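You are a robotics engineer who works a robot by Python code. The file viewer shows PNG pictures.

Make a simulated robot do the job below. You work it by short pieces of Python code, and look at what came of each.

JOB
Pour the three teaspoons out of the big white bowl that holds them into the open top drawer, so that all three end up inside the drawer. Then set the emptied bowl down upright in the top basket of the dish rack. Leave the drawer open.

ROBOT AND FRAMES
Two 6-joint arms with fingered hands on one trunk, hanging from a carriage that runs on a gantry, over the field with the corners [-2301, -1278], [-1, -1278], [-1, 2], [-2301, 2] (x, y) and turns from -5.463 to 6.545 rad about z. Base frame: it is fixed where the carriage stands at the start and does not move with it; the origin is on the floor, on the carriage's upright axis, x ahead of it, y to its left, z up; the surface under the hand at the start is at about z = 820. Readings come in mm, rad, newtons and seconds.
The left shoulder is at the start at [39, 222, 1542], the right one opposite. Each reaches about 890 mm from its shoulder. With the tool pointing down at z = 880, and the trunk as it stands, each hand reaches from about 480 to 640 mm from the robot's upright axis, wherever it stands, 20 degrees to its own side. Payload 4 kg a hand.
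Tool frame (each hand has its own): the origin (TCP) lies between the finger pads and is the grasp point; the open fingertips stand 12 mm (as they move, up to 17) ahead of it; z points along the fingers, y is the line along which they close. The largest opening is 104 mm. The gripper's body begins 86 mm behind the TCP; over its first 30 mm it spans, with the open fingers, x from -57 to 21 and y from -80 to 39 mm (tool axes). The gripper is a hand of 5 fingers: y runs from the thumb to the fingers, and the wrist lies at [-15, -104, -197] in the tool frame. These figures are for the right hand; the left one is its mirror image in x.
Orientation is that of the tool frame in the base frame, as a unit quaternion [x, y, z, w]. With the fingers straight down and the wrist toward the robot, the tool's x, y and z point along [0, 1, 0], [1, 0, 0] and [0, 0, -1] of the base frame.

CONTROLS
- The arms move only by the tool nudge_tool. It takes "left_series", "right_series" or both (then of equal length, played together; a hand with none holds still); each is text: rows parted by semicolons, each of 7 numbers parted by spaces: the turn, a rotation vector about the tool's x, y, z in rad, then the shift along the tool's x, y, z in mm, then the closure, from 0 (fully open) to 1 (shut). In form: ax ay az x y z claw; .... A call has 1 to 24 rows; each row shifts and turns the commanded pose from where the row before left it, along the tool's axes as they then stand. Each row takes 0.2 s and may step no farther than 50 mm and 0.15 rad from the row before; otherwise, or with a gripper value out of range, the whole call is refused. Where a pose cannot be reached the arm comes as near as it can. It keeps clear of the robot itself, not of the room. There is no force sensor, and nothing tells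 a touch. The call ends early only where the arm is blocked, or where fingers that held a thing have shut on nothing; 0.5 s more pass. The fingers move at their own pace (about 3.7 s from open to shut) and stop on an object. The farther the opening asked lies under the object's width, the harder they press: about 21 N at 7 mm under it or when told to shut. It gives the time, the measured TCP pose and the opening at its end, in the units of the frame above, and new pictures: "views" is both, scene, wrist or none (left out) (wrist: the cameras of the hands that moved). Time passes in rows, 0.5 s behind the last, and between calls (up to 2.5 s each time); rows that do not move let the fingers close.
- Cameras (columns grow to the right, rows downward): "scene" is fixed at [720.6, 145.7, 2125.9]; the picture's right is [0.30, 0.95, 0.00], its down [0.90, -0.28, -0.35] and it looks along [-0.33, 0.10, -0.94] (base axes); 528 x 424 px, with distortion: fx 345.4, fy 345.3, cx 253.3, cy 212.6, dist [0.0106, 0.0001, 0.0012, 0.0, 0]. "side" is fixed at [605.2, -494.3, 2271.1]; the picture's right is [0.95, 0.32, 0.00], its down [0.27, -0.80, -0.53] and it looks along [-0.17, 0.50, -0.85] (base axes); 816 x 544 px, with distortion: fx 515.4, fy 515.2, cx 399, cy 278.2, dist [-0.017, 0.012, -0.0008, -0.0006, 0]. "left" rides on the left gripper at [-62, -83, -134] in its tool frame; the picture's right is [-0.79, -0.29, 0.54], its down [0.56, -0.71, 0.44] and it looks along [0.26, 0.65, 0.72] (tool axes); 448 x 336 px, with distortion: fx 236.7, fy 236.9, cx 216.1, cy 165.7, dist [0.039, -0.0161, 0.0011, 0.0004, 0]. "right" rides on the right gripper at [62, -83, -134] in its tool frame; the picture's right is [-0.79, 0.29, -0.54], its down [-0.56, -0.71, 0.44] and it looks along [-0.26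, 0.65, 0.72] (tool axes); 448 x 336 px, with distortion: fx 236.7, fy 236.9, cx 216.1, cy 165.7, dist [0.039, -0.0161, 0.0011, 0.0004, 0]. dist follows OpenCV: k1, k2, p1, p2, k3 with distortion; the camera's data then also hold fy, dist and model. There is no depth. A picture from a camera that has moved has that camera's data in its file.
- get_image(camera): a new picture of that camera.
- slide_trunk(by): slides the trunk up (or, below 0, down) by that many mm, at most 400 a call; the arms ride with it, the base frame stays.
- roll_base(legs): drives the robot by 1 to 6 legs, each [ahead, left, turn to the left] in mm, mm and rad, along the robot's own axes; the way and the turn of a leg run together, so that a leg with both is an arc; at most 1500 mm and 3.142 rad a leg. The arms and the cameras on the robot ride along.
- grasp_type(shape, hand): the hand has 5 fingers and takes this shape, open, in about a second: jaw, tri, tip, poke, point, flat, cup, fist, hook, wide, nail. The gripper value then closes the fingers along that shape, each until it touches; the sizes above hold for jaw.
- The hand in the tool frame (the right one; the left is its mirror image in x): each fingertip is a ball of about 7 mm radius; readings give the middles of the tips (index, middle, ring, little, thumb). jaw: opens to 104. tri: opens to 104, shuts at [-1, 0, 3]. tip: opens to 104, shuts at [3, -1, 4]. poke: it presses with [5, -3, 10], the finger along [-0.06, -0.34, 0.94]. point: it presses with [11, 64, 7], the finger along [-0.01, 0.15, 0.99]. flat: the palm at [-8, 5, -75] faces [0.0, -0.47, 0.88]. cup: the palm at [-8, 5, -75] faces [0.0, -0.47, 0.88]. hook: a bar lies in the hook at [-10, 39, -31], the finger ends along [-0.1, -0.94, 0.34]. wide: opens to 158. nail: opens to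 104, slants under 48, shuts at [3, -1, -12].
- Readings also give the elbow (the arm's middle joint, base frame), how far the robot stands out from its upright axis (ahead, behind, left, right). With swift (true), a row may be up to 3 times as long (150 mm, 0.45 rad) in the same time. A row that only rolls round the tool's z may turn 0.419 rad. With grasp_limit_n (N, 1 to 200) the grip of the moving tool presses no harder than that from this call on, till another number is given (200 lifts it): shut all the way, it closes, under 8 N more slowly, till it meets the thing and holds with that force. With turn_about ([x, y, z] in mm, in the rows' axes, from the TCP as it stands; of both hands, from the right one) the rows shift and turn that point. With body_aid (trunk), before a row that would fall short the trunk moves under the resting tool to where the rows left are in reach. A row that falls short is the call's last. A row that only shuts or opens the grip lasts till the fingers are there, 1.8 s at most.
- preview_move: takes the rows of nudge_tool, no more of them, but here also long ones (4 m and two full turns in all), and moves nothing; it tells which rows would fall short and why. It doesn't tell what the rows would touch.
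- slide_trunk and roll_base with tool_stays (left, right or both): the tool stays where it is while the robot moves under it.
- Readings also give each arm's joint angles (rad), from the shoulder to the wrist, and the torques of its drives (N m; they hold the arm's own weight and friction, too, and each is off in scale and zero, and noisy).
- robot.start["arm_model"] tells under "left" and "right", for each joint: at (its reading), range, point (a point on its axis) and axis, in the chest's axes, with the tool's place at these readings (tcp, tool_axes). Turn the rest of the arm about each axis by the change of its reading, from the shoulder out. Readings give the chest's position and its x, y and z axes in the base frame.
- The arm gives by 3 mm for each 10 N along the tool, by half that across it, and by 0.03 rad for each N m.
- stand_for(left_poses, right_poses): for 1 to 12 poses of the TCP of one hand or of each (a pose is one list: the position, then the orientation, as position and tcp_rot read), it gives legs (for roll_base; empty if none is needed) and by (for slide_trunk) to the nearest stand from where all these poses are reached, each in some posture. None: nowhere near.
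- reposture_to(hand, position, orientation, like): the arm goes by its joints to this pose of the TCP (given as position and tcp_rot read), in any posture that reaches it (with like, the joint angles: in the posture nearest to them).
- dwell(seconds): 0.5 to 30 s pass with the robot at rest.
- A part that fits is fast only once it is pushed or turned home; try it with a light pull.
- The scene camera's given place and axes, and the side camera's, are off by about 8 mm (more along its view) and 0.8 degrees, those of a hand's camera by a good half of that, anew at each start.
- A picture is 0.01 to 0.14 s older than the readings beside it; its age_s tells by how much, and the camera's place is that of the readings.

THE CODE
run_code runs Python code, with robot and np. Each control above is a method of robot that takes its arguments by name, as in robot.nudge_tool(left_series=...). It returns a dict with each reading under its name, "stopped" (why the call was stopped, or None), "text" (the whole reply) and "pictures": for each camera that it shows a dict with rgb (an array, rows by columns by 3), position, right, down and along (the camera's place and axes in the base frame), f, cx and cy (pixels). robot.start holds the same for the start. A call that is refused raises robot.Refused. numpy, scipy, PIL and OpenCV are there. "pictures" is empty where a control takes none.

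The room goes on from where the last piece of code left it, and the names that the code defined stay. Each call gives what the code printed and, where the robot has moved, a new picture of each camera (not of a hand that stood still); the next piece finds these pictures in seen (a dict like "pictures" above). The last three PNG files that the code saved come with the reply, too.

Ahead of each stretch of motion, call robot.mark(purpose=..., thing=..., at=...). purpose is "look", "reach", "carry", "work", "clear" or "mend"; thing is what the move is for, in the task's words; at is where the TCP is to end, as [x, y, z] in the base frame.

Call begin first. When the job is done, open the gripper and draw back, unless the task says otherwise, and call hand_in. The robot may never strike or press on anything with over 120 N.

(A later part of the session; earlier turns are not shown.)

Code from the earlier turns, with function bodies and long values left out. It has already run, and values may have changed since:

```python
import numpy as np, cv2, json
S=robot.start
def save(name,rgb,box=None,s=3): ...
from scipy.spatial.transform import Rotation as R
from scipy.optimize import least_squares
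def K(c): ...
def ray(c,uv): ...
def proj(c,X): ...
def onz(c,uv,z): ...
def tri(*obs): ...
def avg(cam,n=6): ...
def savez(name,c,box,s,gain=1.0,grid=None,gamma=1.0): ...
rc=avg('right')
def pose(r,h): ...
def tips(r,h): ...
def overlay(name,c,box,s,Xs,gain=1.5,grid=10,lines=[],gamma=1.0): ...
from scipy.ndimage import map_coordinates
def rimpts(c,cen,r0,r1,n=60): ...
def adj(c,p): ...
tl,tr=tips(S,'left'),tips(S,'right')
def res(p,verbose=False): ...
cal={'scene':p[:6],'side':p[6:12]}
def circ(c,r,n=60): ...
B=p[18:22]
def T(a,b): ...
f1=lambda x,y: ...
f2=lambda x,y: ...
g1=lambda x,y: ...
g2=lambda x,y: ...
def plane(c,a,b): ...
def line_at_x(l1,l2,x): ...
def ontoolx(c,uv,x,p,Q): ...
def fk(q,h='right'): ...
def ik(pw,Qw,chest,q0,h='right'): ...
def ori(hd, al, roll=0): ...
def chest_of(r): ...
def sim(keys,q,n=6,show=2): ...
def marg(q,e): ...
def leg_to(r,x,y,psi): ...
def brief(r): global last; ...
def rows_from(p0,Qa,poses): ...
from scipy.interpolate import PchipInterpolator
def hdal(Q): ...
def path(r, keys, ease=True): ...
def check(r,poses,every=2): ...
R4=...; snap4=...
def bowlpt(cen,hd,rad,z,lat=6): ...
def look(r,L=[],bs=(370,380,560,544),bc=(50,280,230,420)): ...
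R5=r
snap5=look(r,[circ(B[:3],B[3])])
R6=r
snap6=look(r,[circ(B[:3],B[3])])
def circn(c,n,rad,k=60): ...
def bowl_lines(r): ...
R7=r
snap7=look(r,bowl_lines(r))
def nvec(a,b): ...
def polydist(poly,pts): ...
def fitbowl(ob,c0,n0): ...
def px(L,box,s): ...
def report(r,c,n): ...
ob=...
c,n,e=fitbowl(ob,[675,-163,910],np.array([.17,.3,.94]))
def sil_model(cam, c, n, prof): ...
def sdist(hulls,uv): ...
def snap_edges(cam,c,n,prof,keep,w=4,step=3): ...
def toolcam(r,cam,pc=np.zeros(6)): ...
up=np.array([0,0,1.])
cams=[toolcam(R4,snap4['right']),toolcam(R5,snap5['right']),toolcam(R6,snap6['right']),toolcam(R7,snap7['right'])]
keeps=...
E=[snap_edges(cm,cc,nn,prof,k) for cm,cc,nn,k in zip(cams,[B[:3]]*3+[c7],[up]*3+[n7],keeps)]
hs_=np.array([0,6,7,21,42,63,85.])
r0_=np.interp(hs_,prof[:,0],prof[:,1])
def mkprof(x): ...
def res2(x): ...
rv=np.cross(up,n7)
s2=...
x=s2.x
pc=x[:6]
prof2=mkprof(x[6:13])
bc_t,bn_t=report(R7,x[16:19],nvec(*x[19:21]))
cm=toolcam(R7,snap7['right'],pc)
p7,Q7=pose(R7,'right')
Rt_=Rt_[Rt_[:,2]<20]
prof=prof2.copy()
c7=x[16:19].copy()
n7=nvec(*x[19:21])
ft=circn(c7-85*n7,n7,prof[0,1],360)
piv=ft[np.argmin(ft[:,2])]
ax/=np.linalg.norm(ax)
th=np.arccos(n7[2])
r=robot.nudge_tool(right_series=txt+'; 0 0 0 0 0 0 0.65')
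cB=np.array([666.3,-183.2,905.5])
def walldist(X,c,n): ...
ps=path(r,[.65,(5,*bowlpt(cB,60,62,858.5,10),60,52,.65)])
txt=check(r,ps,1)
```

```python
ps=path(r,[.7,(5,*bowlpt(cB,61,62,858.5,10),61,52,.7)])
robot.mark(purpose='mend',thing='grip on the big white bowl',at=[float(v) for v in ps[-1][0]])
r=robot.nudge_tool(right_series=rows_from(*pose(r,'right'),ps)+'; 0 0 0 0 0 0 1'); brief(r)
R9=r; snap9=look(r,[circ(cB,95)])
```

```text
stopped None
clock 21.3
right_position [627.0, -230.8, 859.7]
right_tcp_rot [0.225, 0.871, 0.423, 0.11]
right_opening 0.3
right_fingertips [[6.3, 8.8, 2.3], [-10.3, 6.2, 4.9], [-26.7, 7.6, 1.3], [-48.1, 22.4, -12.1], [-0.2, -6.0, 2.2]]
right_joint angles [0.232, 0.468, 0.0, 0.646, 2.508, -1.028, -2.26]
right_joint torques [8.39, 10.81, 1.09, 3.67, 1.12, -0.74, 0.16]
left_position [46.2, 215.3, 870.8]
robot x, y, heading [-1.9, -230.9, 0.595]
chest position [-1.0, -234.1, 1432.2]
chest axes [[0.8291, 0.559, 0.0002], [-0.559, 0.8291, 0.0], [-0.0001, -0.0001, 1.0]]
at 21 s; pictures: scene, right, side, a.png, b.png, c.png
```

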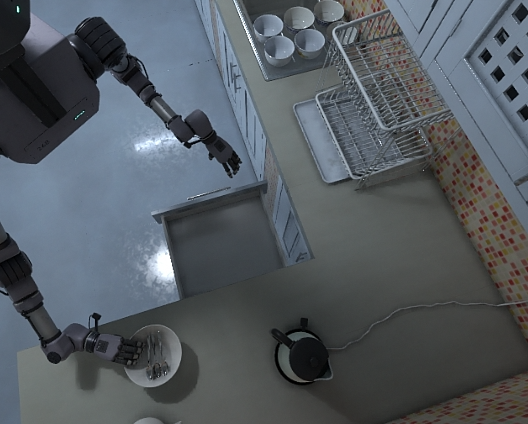

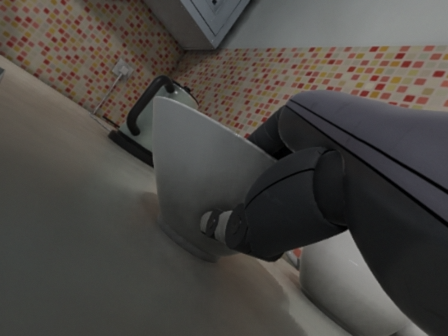

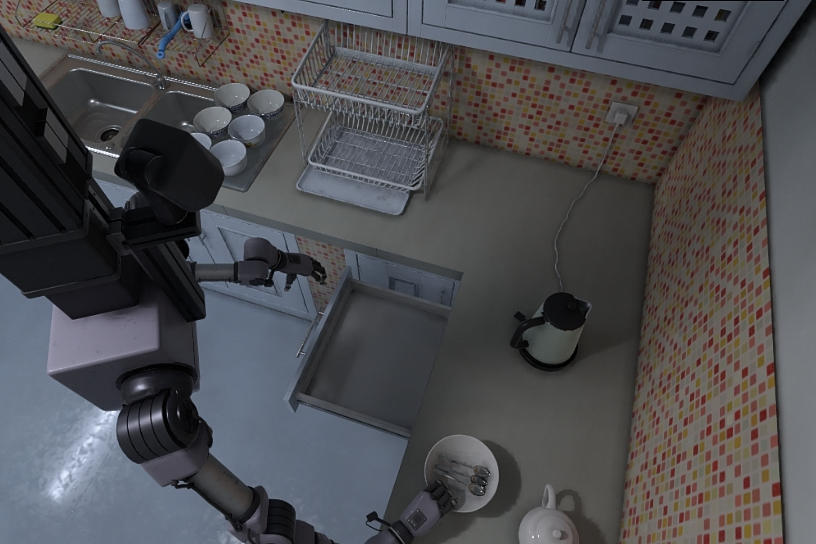

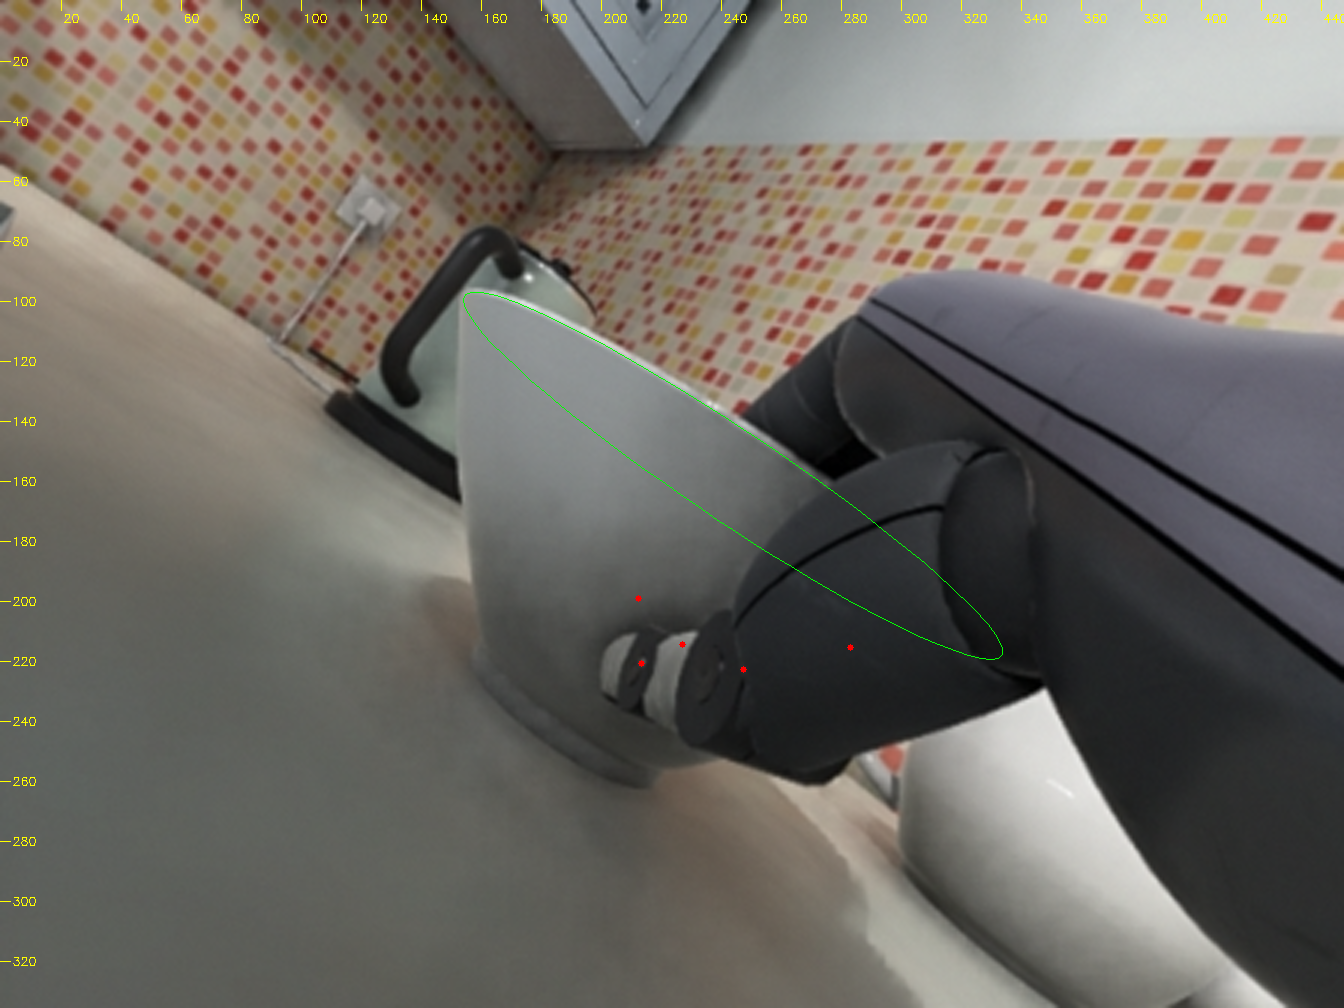

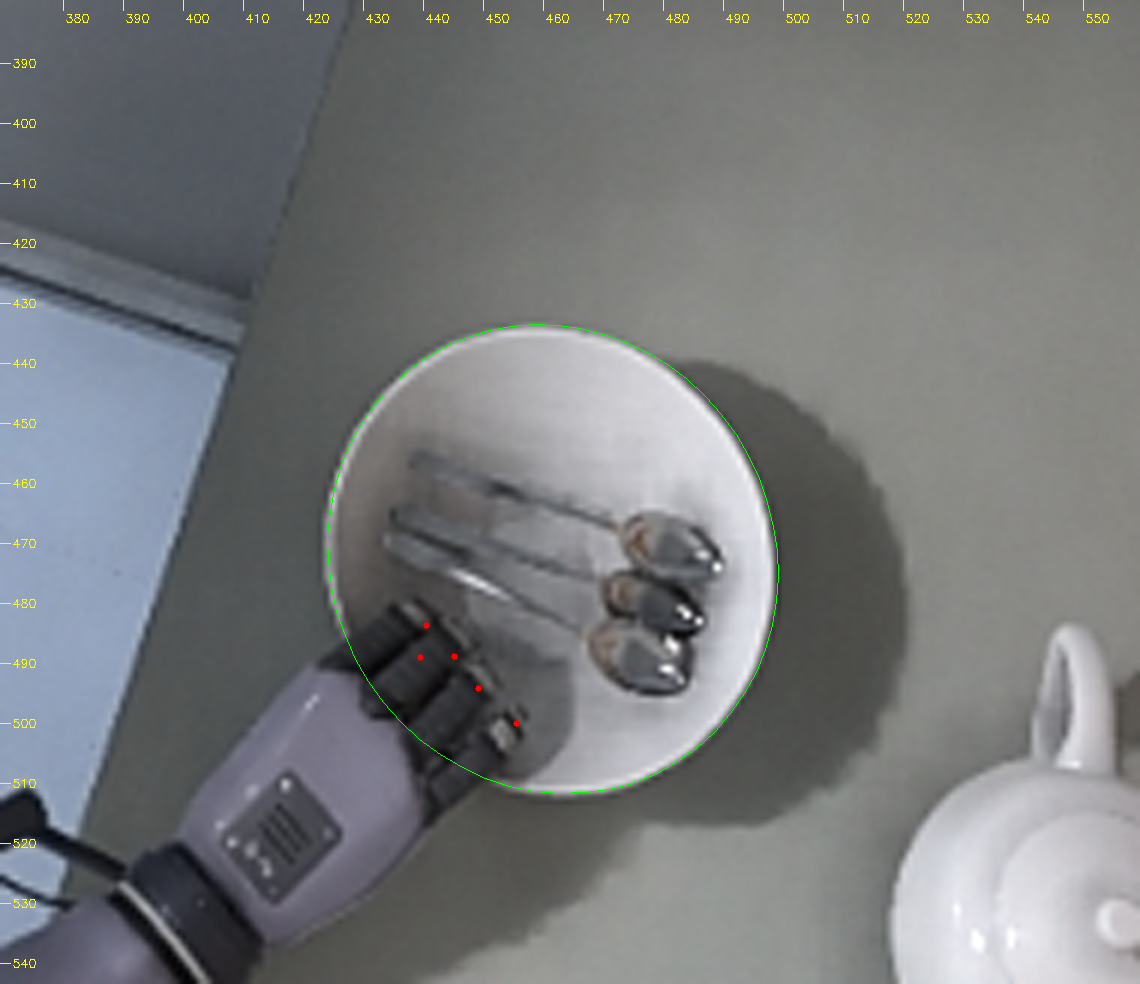

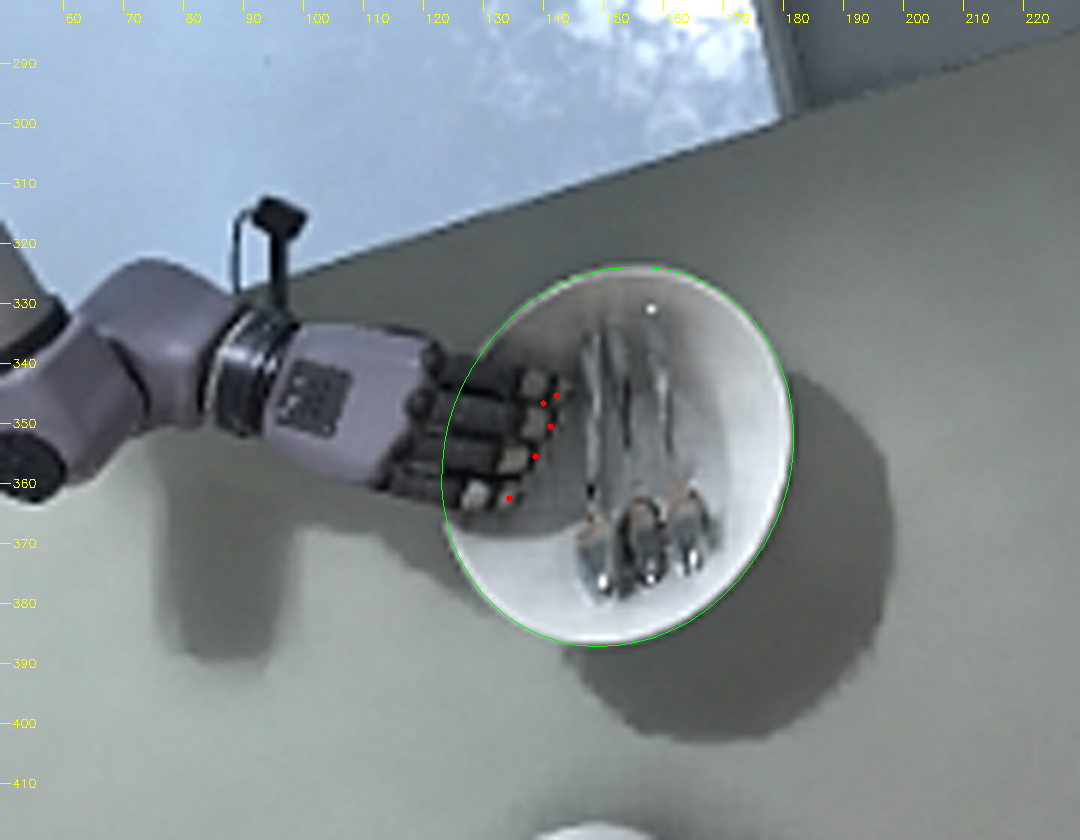

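```python
def fit_hand(r,s,c0,n0,keep=lambda p:p[0]<222 or (p[0]<268 and p[1]<158),fixed=True,w=5):
    cm=toolcam(r,s['right'],pc); c,n=np.array(c0,float),np.array(n0,float)
    for it in range(3):
        E=snap_edges(cm,c,n,prof,keep,w=w if it==0 else 3); fx=[]
        if fixed:
            for k in('scene','side'):
                cam=s[k]; C=circn(c,n,95,40); uv=proj(cam,C); cen=proj(cam,c)[0]; g=np.asarray(cam['rgb'],float)[...,2]; o=[]
                for X,pt in zip(C,uv):
                    if np.linalg.norm(X-r['right_position'])<95 or not(5<pt[0]<g.shape[1]-5 and 5<pt[1]<g.shape[0]-5): continue
                    nn=(pt-cen)/np.linalg.norm(pt-cen); d=np.arange(-3,3,.1); P2=pt+d[:,None]*nn
                    gr=np.gradient(map_coordinates(g,[P2[:,1],P2[:,0]],order=3))*10; i=np.argmin(gr)
                    if gr[i]<-10 and 2<i<len(d)-3:o.append(P2[i])
                if o: fx.append((cam,np.array(o)))
        a=np.cross(n,[1,.1,0]);a/=np.linalg.norm(a);b=np.cross(n,a)
        def mk(x):
            m=n+x[3]*a/100+x[4]*b/100; return c+x[:3],m/np.linalg.norm(m)
        def f(x):
            cc,nn=mk(x); return np.concatenate([sdist(sil_model(cm,cc,nn,prof),E)]+[2*polydist(proj(cam,circn(cc,nn,95,120)),uv) for cam,uv in fx])
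        so=least_squares(f,np.zeros(5),loss='soft_l1',max_nfev=25); c,n=mk(so.x)
    print('rms',np.sqrt(np.mean(so.fun**2)).round(2),len(E)); return c,n
c,n=fit_hand(R9,snap9,cB,up); bc_t,bn_t=report(R9,c,n); G9=(bc_t.copy(),bn_t.copy())
ps=path(r,[1,(6,624,-225,897,62,53,1)])
txt=check(r,ps,6)
robot.mark(purpose='carry',thing='big white bowl with the three teaspoons',at=[320,30,900])
r=robot.nudge_tool(right_series=txt); brief(r)
R10=r; snap10=look(r,bowl_lines(r))
```

```text
rms 0.44 65
centre [ 665.3 -185.1  906.4] n [-0.007 -0.001  1.   ] tilt 0.4 alpha_rel 51.6 side 0.3 low 821.2
tips h [-40.9 -44.7 -41.4 -21.6 -52.5] r [54.5 51.  55.1 65.5 61.8]
6 [ 624. -225.  897.] [62. 53.] [ 0.09  0.51  0.97  2.52 -0.88 -2.14] e 0.0 el [ 299. -503. 1136.] step 3 0.002
every row is in reach
stopped None
clock 23.0
right_position [623.0, -227.4, 895.4]
right_tcp_rot [0.218, 0.869, 0.432, 0.105]
right_opening 0.0
right_fingertips [[5.8, 7.6, 3.2], [-9.6, 3.5, 4.2], [-26.6, 5.0, -0.4], [-46.0, 14.3, -13.0], [1.2, -6.6, 2.6]]
right_joint angles [0.091, 0.515, 0.0, 0.97, 2.519, -0.88, -2.129]
right_joint torques [12.32, 12.3, 0.47, 6.95, 2.5, -1.96, 0.07]
left_position [45.5, 215.2, 870.8]
robot x, y, heading [-1.8, -230.9, 0.595]
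chest position [-1.4, -234.2, 1432.2]
chest axes [[0.8291, 0.5591, -0.0003], [-0.5591, 0.8291, 0.0002], [0.0004, 0.0, 1.0]]
at 23 s; pictures: scene, right, side, a.png, b.png, c.png
```

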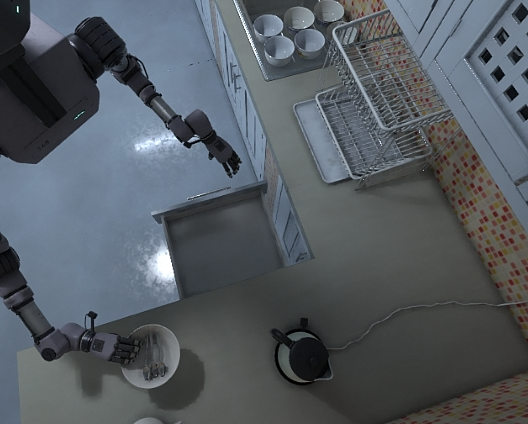

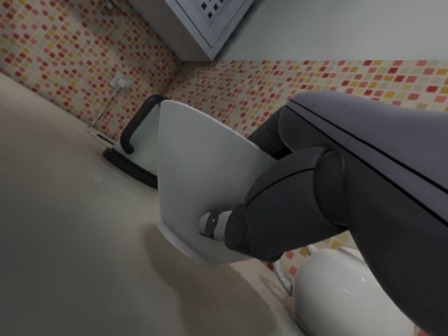

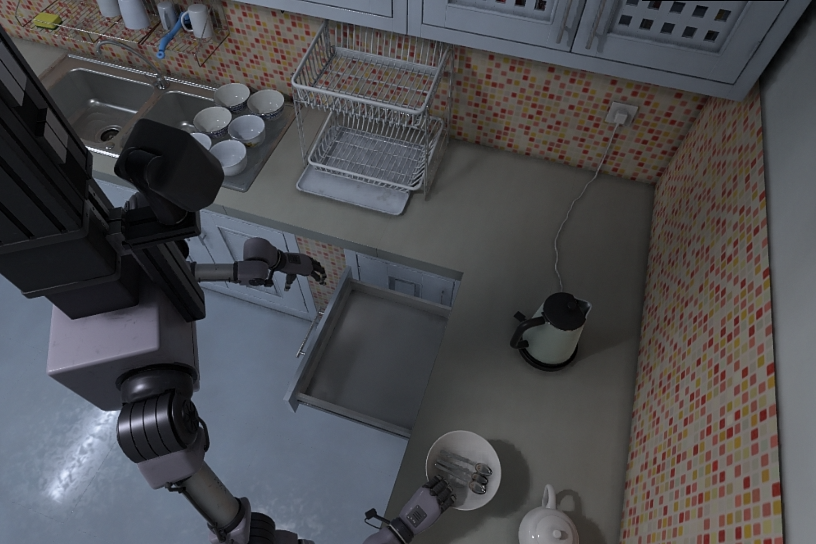

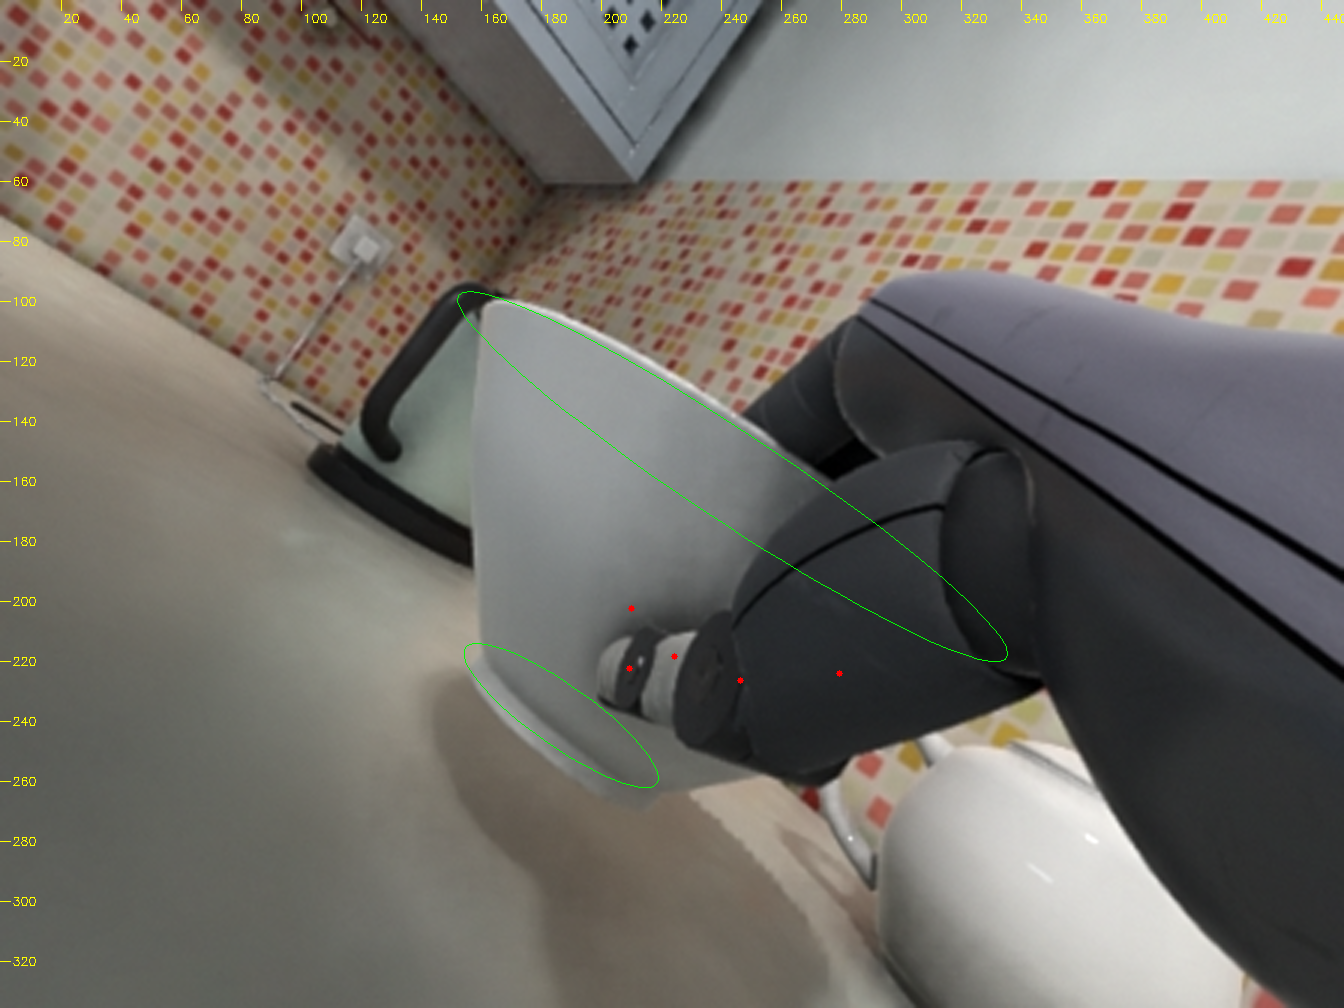

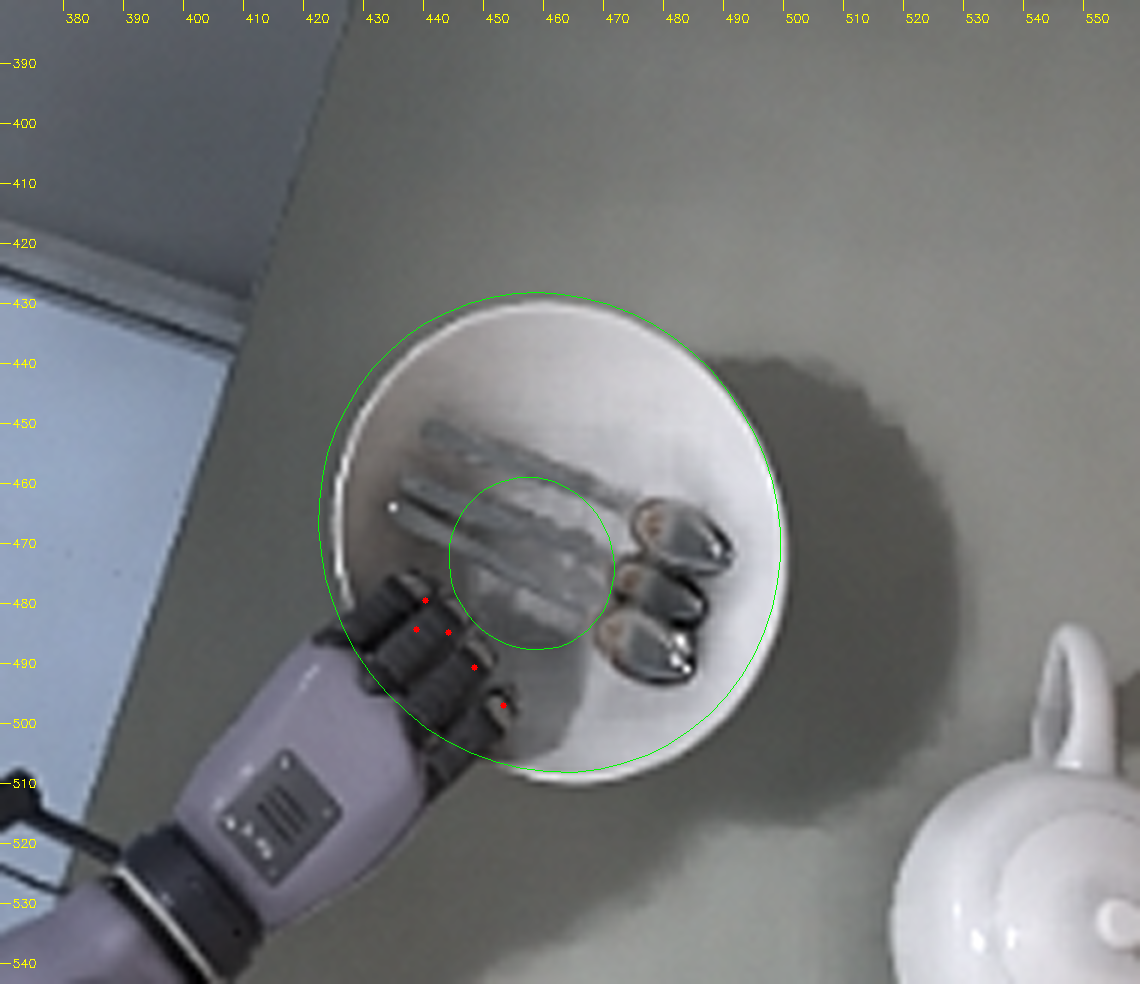

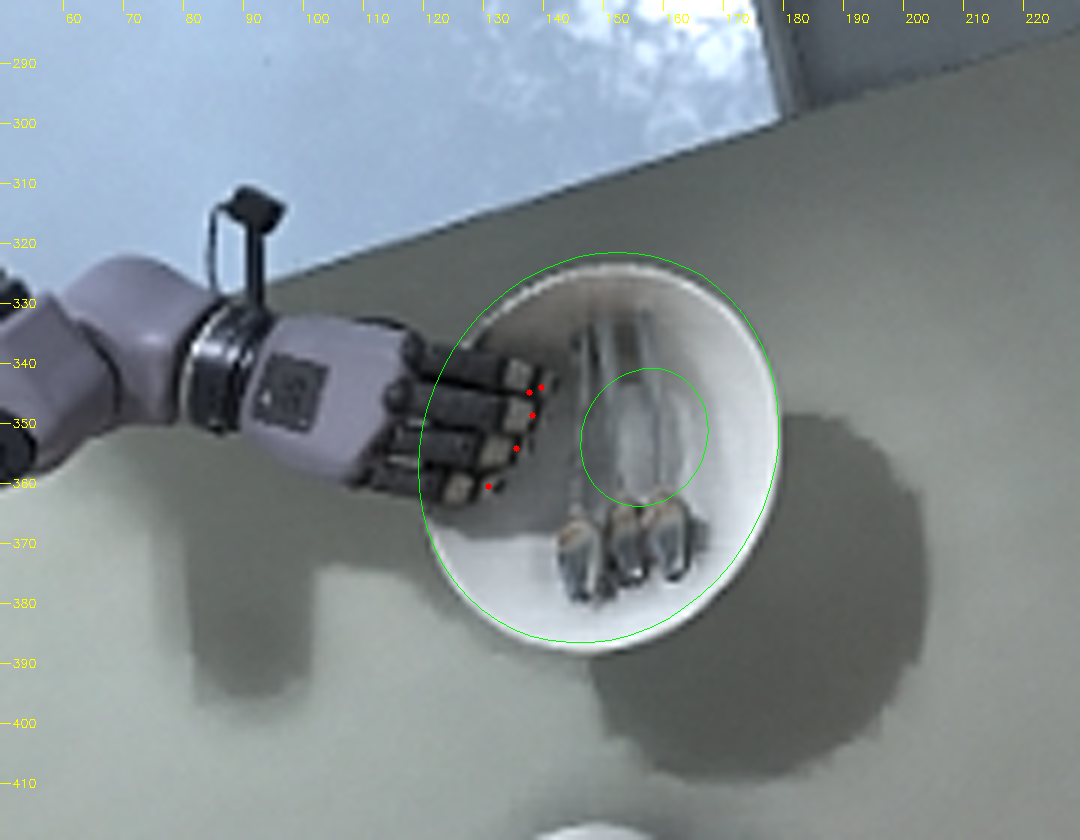

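```python
def world(r,g=None):
    p,Q=pose(r,'right'); g=g or (bc_t,bn_t); return p+Q.apply(g[0]),Q.apply(g[1])
c,n=world(r); c,n=fit_hand(r,snap10,c+[4,-2,-3],n,w=7); bc_t,bn_t=report(r,c,n); G10=(bc_t.copy(),bn_t.copy()); print(G9,G10)
for xb,yb,psi in[(-150,-50,36),(-140,-30,37),(-130,-40,40),(-150,-20,38)]:
    ch=(np.array([xb,yb,1432]),np.radians(psi))
    p0=ch[0]+R.from_euler('z',psi-34,degrees=True).apply(pose(r,'right')[0]-chest_of(r)[0])
    print(xb,yb,psi,p0.round(),(ch[0]+R.from_euler('z',psi-34,degrees=True).apply(tips(r,'left')-chest_of(r)[0]))[:,1].max().round())
    q=np.array(r['right_joint angles']);o=[]
    for pp,hd,al in[((400,5,900),70,50),((340,25,895),72,40),((315,30,885),72,20),((310,35,870),72,-10),((310,40,858),72,-50),((310,45,850),72,-75)]:
        q,e,P_,_=ik(pp,ori(hd,al),ch,q); o.append((q[[1,3,4,5]].round(2).tolist(),int(e)))
    print(o)
```

```text
rms 0.53 84
centre [ 666.7 -183.9  938.2] n [ 0.068 -0.015  0.998] tilt 4.0 alpha_rel 53.9 side -3.5 low 851.1
tips h [-41.1 -44.1 -39.1 -23.  -51.9] r [55.2 52.9 56.5 67.  62. ]
(array([-11.40454828,  72.88782685,  17.11403652]), array([ 0.00449041,  0.783521  , -0.62134908])) (array([-17.8842337 ,  69.79430586,  20.93276254]), array([-0.06080162,  0.80606628, -0.58869373]))
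-150 -50 36 [474. -21. 895.] 478.0
[([0.48, 1.32, 2.36, -0.75], 0), ([0.38, 1.68, 1.76, -0.58], 0), ([0.16, 1.85, 0.84, -0.82], 0), ([-0.09, 1.72, 0.19, -1.33], 0), ([-0.24, 1.01, -0.33, -1.62], 0), ([-0.26, 0.36, -0.44, -1.6], 26)]
-140 -30 37 [483.   9. 895.] 499.0
[([0.54, 1.34, 2.48, -0.75], 0), ([0.45, 1.7, 1.9, -0.54], 0), ([0.23, 1.9, 0.89, -0.76], 0), ([-0.04, 1.8, 0.23, -1.33], 0), ([-0.21, 1.15, -0.32, -1.66], 0), ([-0.23, 0.36, -0.43, -1.62], 13)]
-130 -40 40 [490.  32. 895.] 490.0
[([0.57, 1.37, 2.59, -0.71], 0), ([0.48, 1.74, 1.98, -0.47], 0), ([0.23, 1.93, 0.85, -0.71], 0), ([-0.03, 1.84, 0.22, -1.31], 0), ([-0.2, 1.21, -0.3, -1.68], 0), ([-0.21, 0.36, -0.4, -1.64], 7)]
-150 -20 38 [472.  30. 895.] 509.0
[([0.58, 1.3, 2.54, -0.78], 0), ([0.51, 1.68, 2.03, -0.53], 0), ([0.29, 1.9, 0.93, -0.72], 0), ([0.02, 1.81, 0.29, -1.31], 0), ([-0.17, 1.17, -0.28, -1.67], 0), ([-0.2, 0.36, -0.41, -1.62], 11)]
at 23 s; pictures: none, as the robot has not moved
```

```python
leg=leg_to(r,-120,-40,39); print(leg)
r=robot.roll_base(legs=[leg]); brief(r)
R11=r; snap11=look(r,bowl_lines(r),bs=(280,250,480,470),bc=(90,180,300,350))
c,n=fit_hand(r,snap11,*world(r)); bc_t,bn_t=report(r,c,n)
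```

```text
[20.2, 226.7, 0.0874]
stopped None
clock 25.0
right_position [498.5, 27.0, 895.5]
right_tcp_rot [0.176, 0.877, 0.438, 0.087]
right_opening 0.0
right_fingertips [[5.8, 7.6, 3.2], [-9.6, 3.5, 4.2], [-26.6, 5.0, -0.4], [-46.0, 14.3, -13.0], [1.2, -6.6, 2.6]]
right_joint angles [0.096, 0.513, 0.0, 0.958, 2.527, -0.892, -2.143]
right_joint torques [12.73, 11.47, 0.64, 7.41, 2.47, -1.94, 0.06]
left_position [-116.1, 414.4, 870.3]
robot x, y, heading [-122.5, -38.3, 0.683]
chest position [-122.1, -36.8, 1432.3]
chest axes [[0.7736, 0.6337, -0.0004], [-0.6337, 0.7736, 0.0006], [0.0006, -0.0002, 1.0]]
rms 0.42 98
centre [539.5  74.2 937.8] n [ 0.08  -0.009  0.997] tilt 4.6 alpha_rel 54.3 side -4.3 low 850.4
tips h [-41.1 -43.9 -38.7 -22.3 -51.9] r [56.  53.3 56.7 66.8 62.4]
at 25 s; pictures: scene, right, left, side, a.png, b.png, c.png
```

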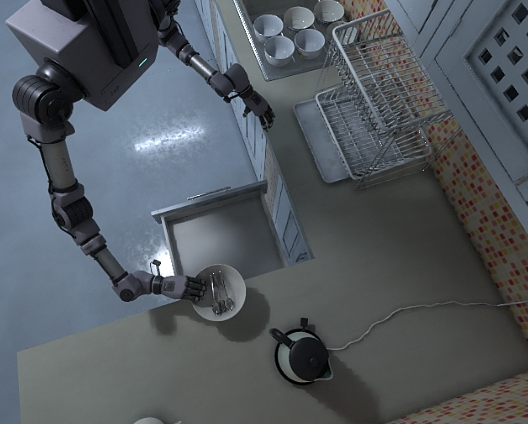

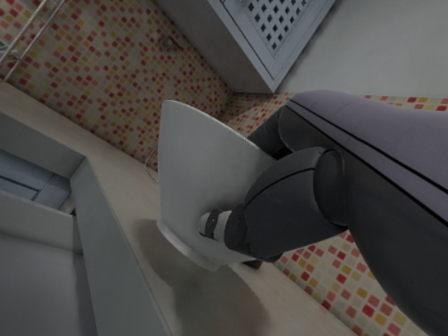

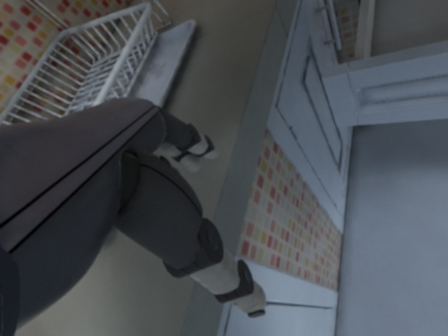

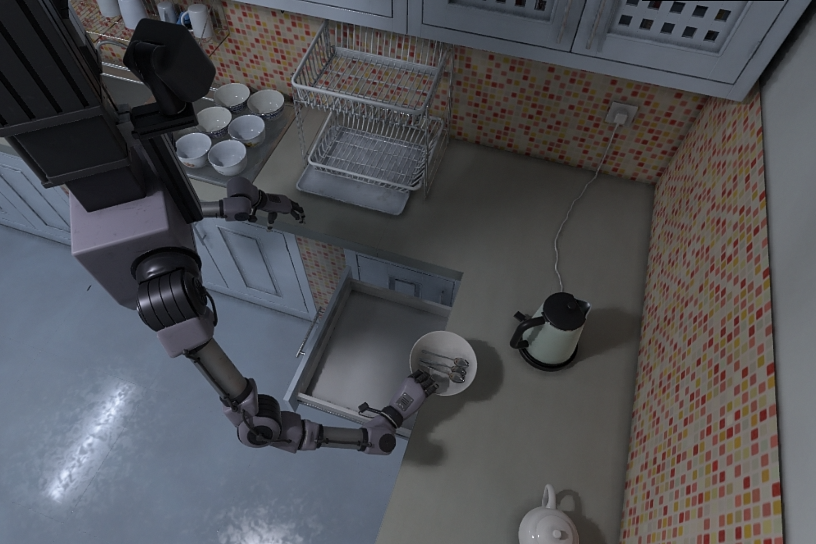

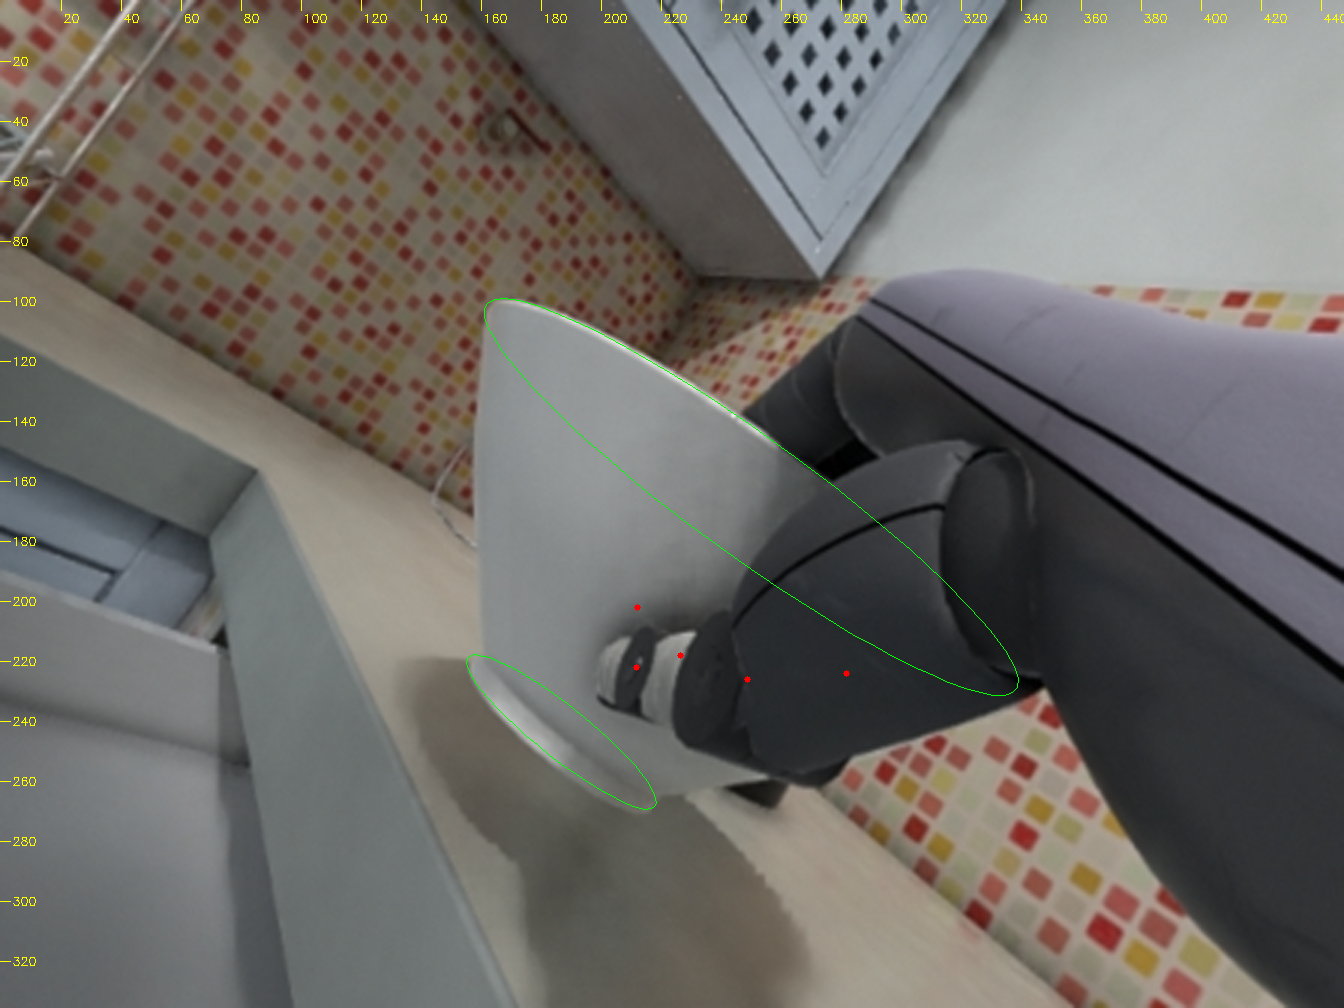

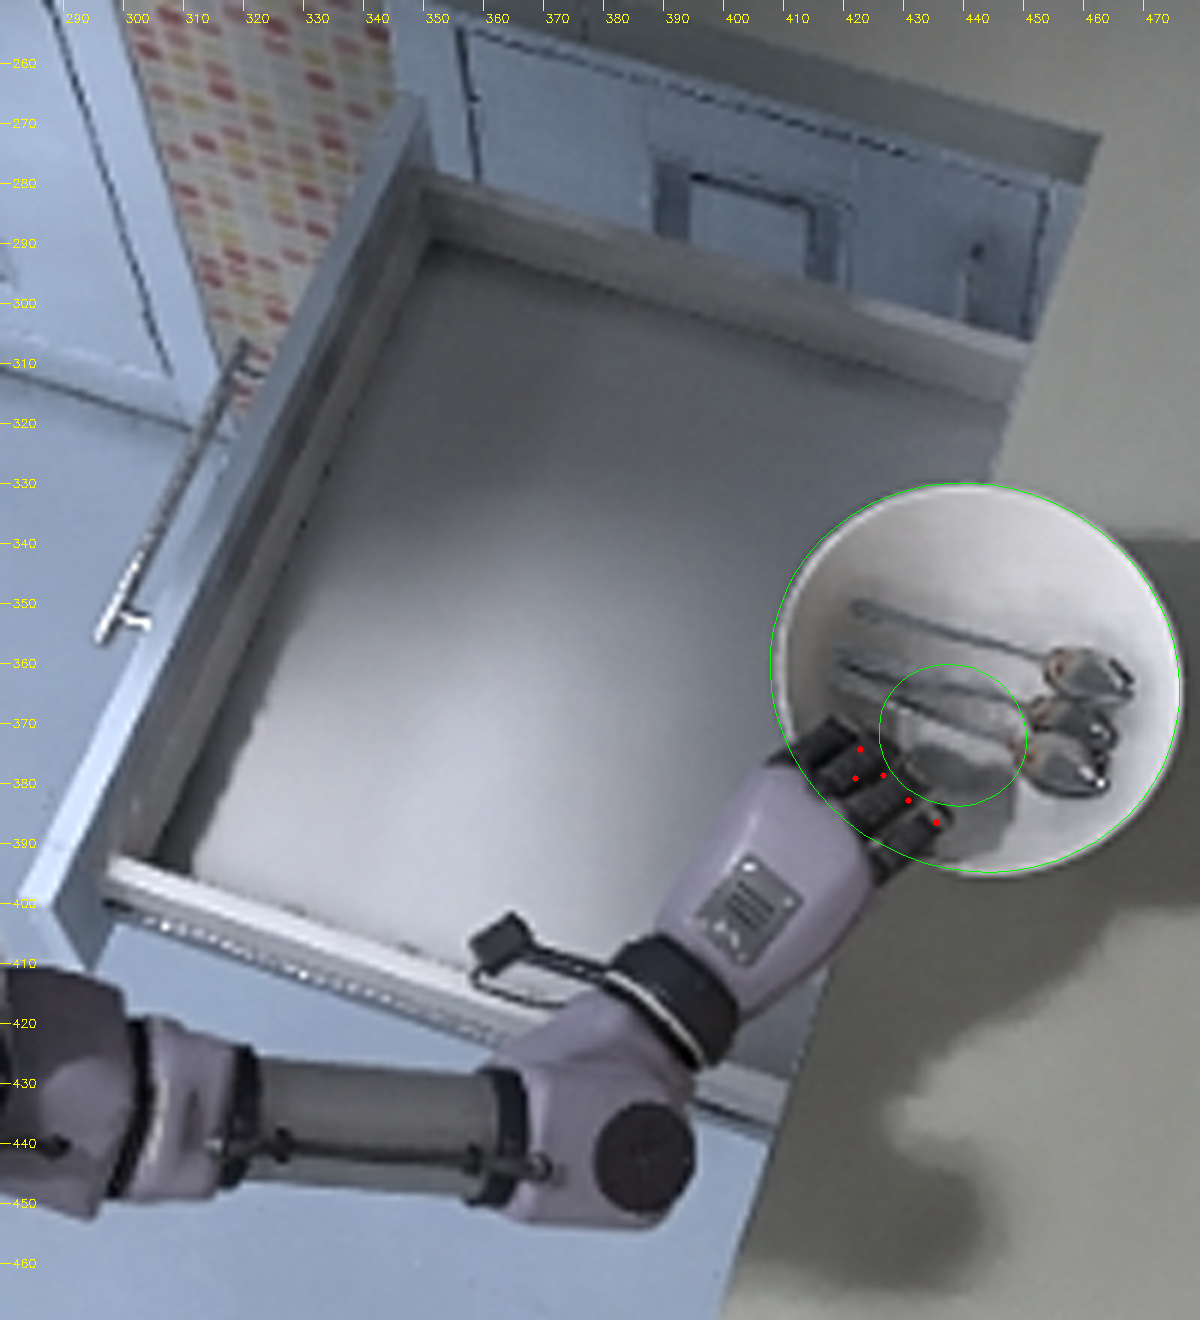

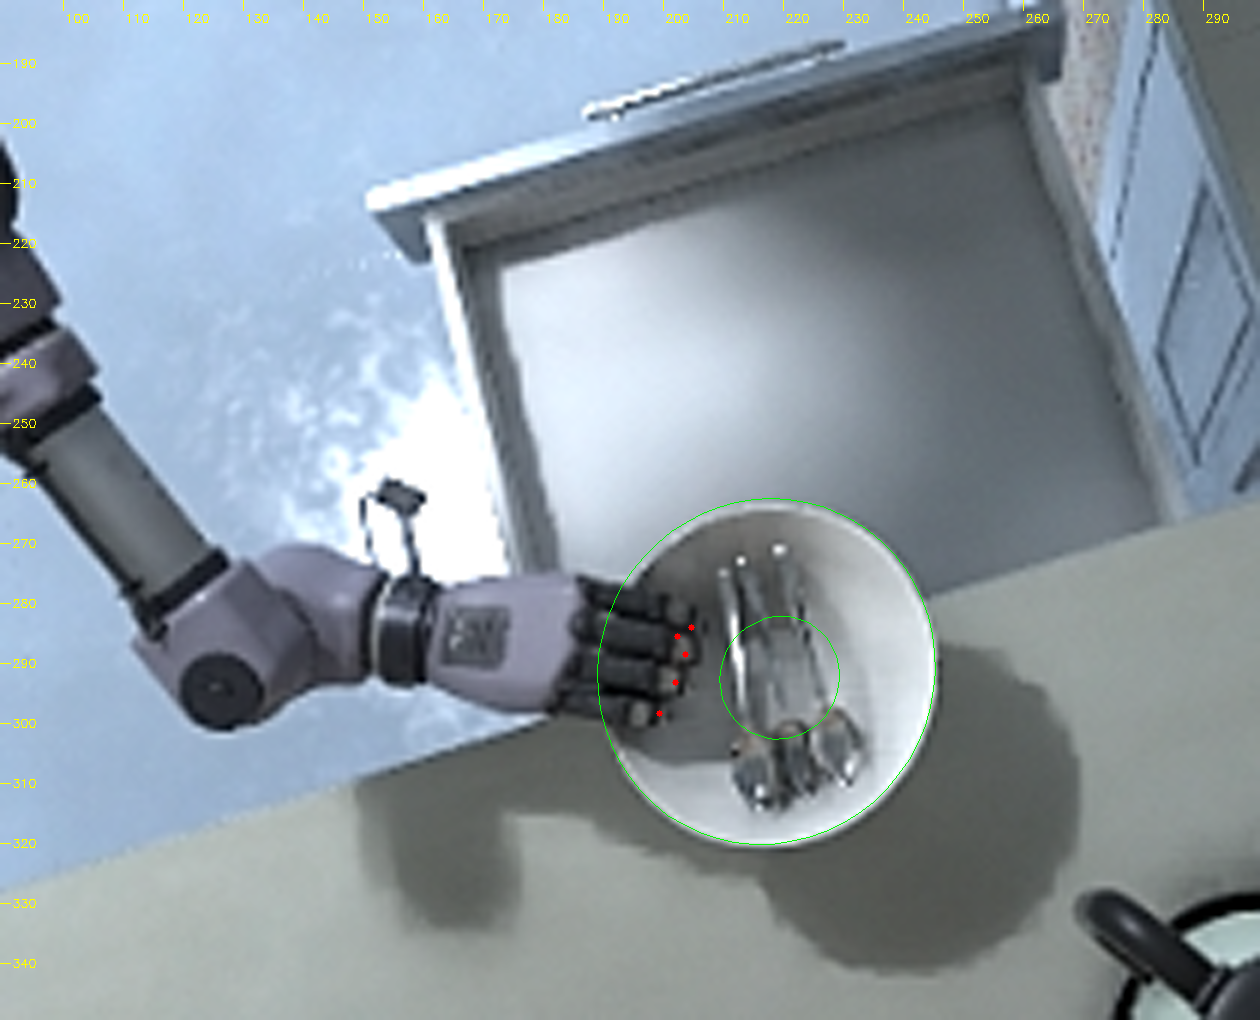

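```python
def bowl_cloud(p,Q,g=None):
    g=g or (bc_t,bn_t); c=p+Q.apply(g[0]); n=Q.apply(g[1]); return np.vstack([circn(c-(85-h)*n,n,rad,48) for h,rad in prof]),n
ps=path(r,[1,(4,410,15,893,70,52,1),(8,315,5,870,73,45,1),(12,290,0,822,75,22,1),(16,292,8,815,75,-3,1),(20,298,22,845,75,-25,1),(24,302,32,860,75,-40,1)])
txt=check(r,ps,2)
for i,(p_,Q_,_) in enumerate(ps):
    X,n=bowl_cloud(p_,Q_)
    if i%2: print(i+1,'tilt',round(np.degrees(np.arccos(n[2]))),'low',X[np.argmin(X[:,2])].round(),'min',X.min(0).round(),'max',X.max(0).round())
```

```text
2 [466.  22. 895.] [68. 53.] [-0.02  0.52  1.1   2.55 -0.84 -2.15] e 0.0 el [ 177. -301. 1133.] step 23 0.013
4 [410.  15. 893.] [70. 52.] [-0.18  0.52  1.29  2.58 -0.78 -2.17] e 0.0 el [ 141. -332. 1133.] step 27 0.016
6 [356.   9. 885.] [72. 50.] [-0.31  0.51  1.44  2.55 -0.71 -2.18] e 0.0 el [ 107. -354. 1137.] step 29 0.03
8 [315.   5. 870.] [73. 45.] [-0.4   0.48  1.55  2.41 -0.63 -2.1 ] e 0.0 el [  79. -365. 1139.] step 18 0.045
10 [298.   2. 844.] [74. 35.] [-0.44  0.41  1.68  1.93 -0.54 -1.72] e 0.0 el [  55. -357. 1134.] step 17 0.103
12 [290.   0. 822.] [75. 22.] [-0.43  0.27  1.76  1.21 -0.6  -1.18] e 0.0 el [  24. -325. 1118.] step 8 0.113
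14 [291.   3. 817.] [75.  9.] [-0.37  0.16  1.8   0.74 -0.8  -0.87] e 0.0 el [  11. -285. 1104.] step 3 0.112
16 [292.   8. 815.] [75. -3.] [-0.27  0.04  1.77  0.43 -1.03 -0.73] e 0.0 el [  11. -236. 1093.] step 3 0.106
18 [295.  15. 828.] [ 75. -15.] [-0.16 -0.05  1.74  0.18 -1.26 -0.67] e 0.0 el [  18. -186. 1088.] step 10 0.101
20 [298.  22. 845.] [ 75. -25.] [-0.05 -0.13  1.67 -0.01 -1.45 -0.64] e 0.0 el [  31. -141. 1090.] step 8 0.085
22 [301.  28. 855.] [ 75. -35.] [ 0.05 -0.19  1.55 -0.17 -1.58 -0.62] e 0.0 el [  47. -103. 1096.] step 6 0.085
24 [302.  32. 860.] [ 75. -40.] [ 0.11 -0.21  1.47 -0.24 -1.63 -0.6 ] e 0.0 el [  57.  -85. 1101.] step 2 0.026
every row is in reach
2 tilt 5 low [532.  68. 849.] min [412. -24. 849.] max [600. 165. 944.]
4 tilt 5 low [474.  70. 847.] min [355. -30. 847.] max [543. 159. 942.]
6 tilt 6 low [415.  72. 835.] min [300. -33. 835.] max [488. 156. 934.]
8 tilt 10 low [364.  75. 814.] min [259. -33. 814.] max [447. 155. 920.]
10 tilt 20 low [335.  66. 774.] min [242. -27. 774.] max [429. 154. 897.]
12 tilt 33 low [320.  49. 738.] min [235. -17. 738.] max [420. 147. 879.]
14 tilt 45 low [317.  32. 723.] min [237. -14. 723.] max [420. 138. 874.]
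16 tilt 57 low [338.  92. 709.] min [238. -19. 709.] max [419. 127. 869.]
18 tilt 69 low [338. 102. 700.] min [240. -21. 700.] max [420. 114. 877.]
20 tilt 79 low [341.  84. 703.] min [241. -23. 703.] max [420. 104. 889.]
22 tilt 89 low [331.  68. 703.] min [242. -25. 703.] max [420.  98. 892.]
24 tilt 94 low [332.  57. 704.] min [242. -27. 704.] max [420.  97. 893.]
at 25 s; pictures: scene, side
```

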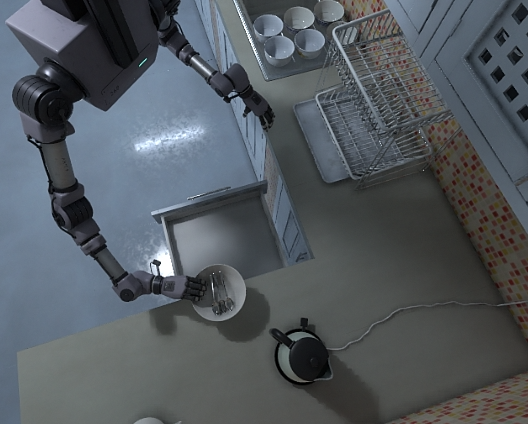

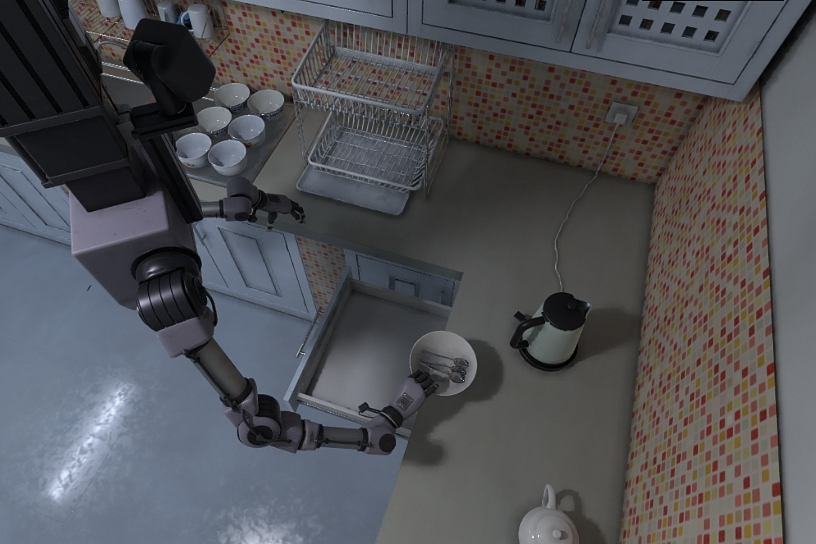

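```python
ps=path(r,[1,(4,415,22,893,70,52,1),(9,310,15,865,73,44,1)])
robot.mark(purpose='carry',thing='big white bowl with the three teaspoons',at=[310,15,865])
r=robot.nudge_tool(right_series=rows_from(*pose(r,'right'),ps)); print(r['stopped'],r['right_position'],r['right_fingertips'])
s={k:avg(k,2) for k in('scene','side','right')}; s['scene']=adj(s['scene'],cal['scene']); s['side']=adj(s['side'],cal['side'])
c,n=fit_hand(r,s,*world(r),fixed=False); g=report(r,c,n)
if not r['stopped'] and np.linalg.norm(g[0]-bc_t)<8:
    ps=path(r,[1,(5,290,14,824,75,22,1),(11,292,20,816,75,-3,1),(17,298,32,845,75,-25,1),(21,301,38,856,75,-35,1)])
    txt=check(r,ps,7)
    robot.mark(purpose='work',thing='pour the three teaspoons into the open top drawer',at=[301,38,856])
    r=robot.nudge_tool(right_series=txt)
brief(r); R12=r; snap12=look(r,bowl_lines(r),bs=(280,250,480,450),bc=(120,160,320,330))
```

```text
None [310.5, 14.6, 864.4] [[5.8, 7.6, 3.2], [-9.6, 3.5, 4.2], [-26.1, 4.8, 0.8], [-45.9, 15.2, -12.9], [1.2, -6.6, 2.6]]
rms 0.32 109
centre [346.7  70.2 898. ] n [0.107 0.142 0.984] tilt 10.2 alpha_rel 53.7 side -3.7 low 808.4
tips h [-41.  -43.9 -39.7 -22.  -51.7] r [54.7 52.1 54.7 65.3 61.3]
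7 [290.  15. 820.] [75. 13.] [-0.37  0.16  1.79  0.83 -0.75 -0.94] e 0.0 el [  11. -285. 1105.] step 2 0.075
14 [295.  26. 828.] [ 75. -15.] [-0.14 -0.08  1.72  0.16 -1.27 -0.67] e 0.0 el [  18. -175. 1088.] step 6 0.067
21 [301.  38. 856.] [ 75. -35.] [ 0.08 -0.21  1.53 -0.18 -1.57 -0.61] e 0.0 el [  49.  -94. 1099.] step 1 0.018
every row is in reach
stopped None
clock 32.2
right_position [301.3, 38.6, 855.7]
right_tcp_rot [0.125, 0.948, -0.291, -0.041]
right_opening 0.1
right_fingertips [[6.2, 9.0, 3.8], [-10.3, 5.2, 4.1], [-26.7, 5.7, 0.5], [-45.9, 15.2, -12.9], [0.4, -6.2, 1.3]]
right_joint angles [0.072, -0.199, 0.0, 1.538, -0.168, -1.573, -0.613]
right_joint torques [11.9, -1.89, 0.77, 8.06, -0.99, -0.23, 0.07]
left_position [-115.8, 414.5, 870.2]
robot x, y, heading [-122.8, -37.9, 0.683]
chest position [-122.0, -36.6, 1432.4]
chest axes [[0.7735, 0.6338, -0.0002], [-0.6338, 0.7735, 0.0001], [0.0002, 0.0001, 1.0]]
at 32 s; pictures: scene, right, side, a.png, b.png, c.png
```

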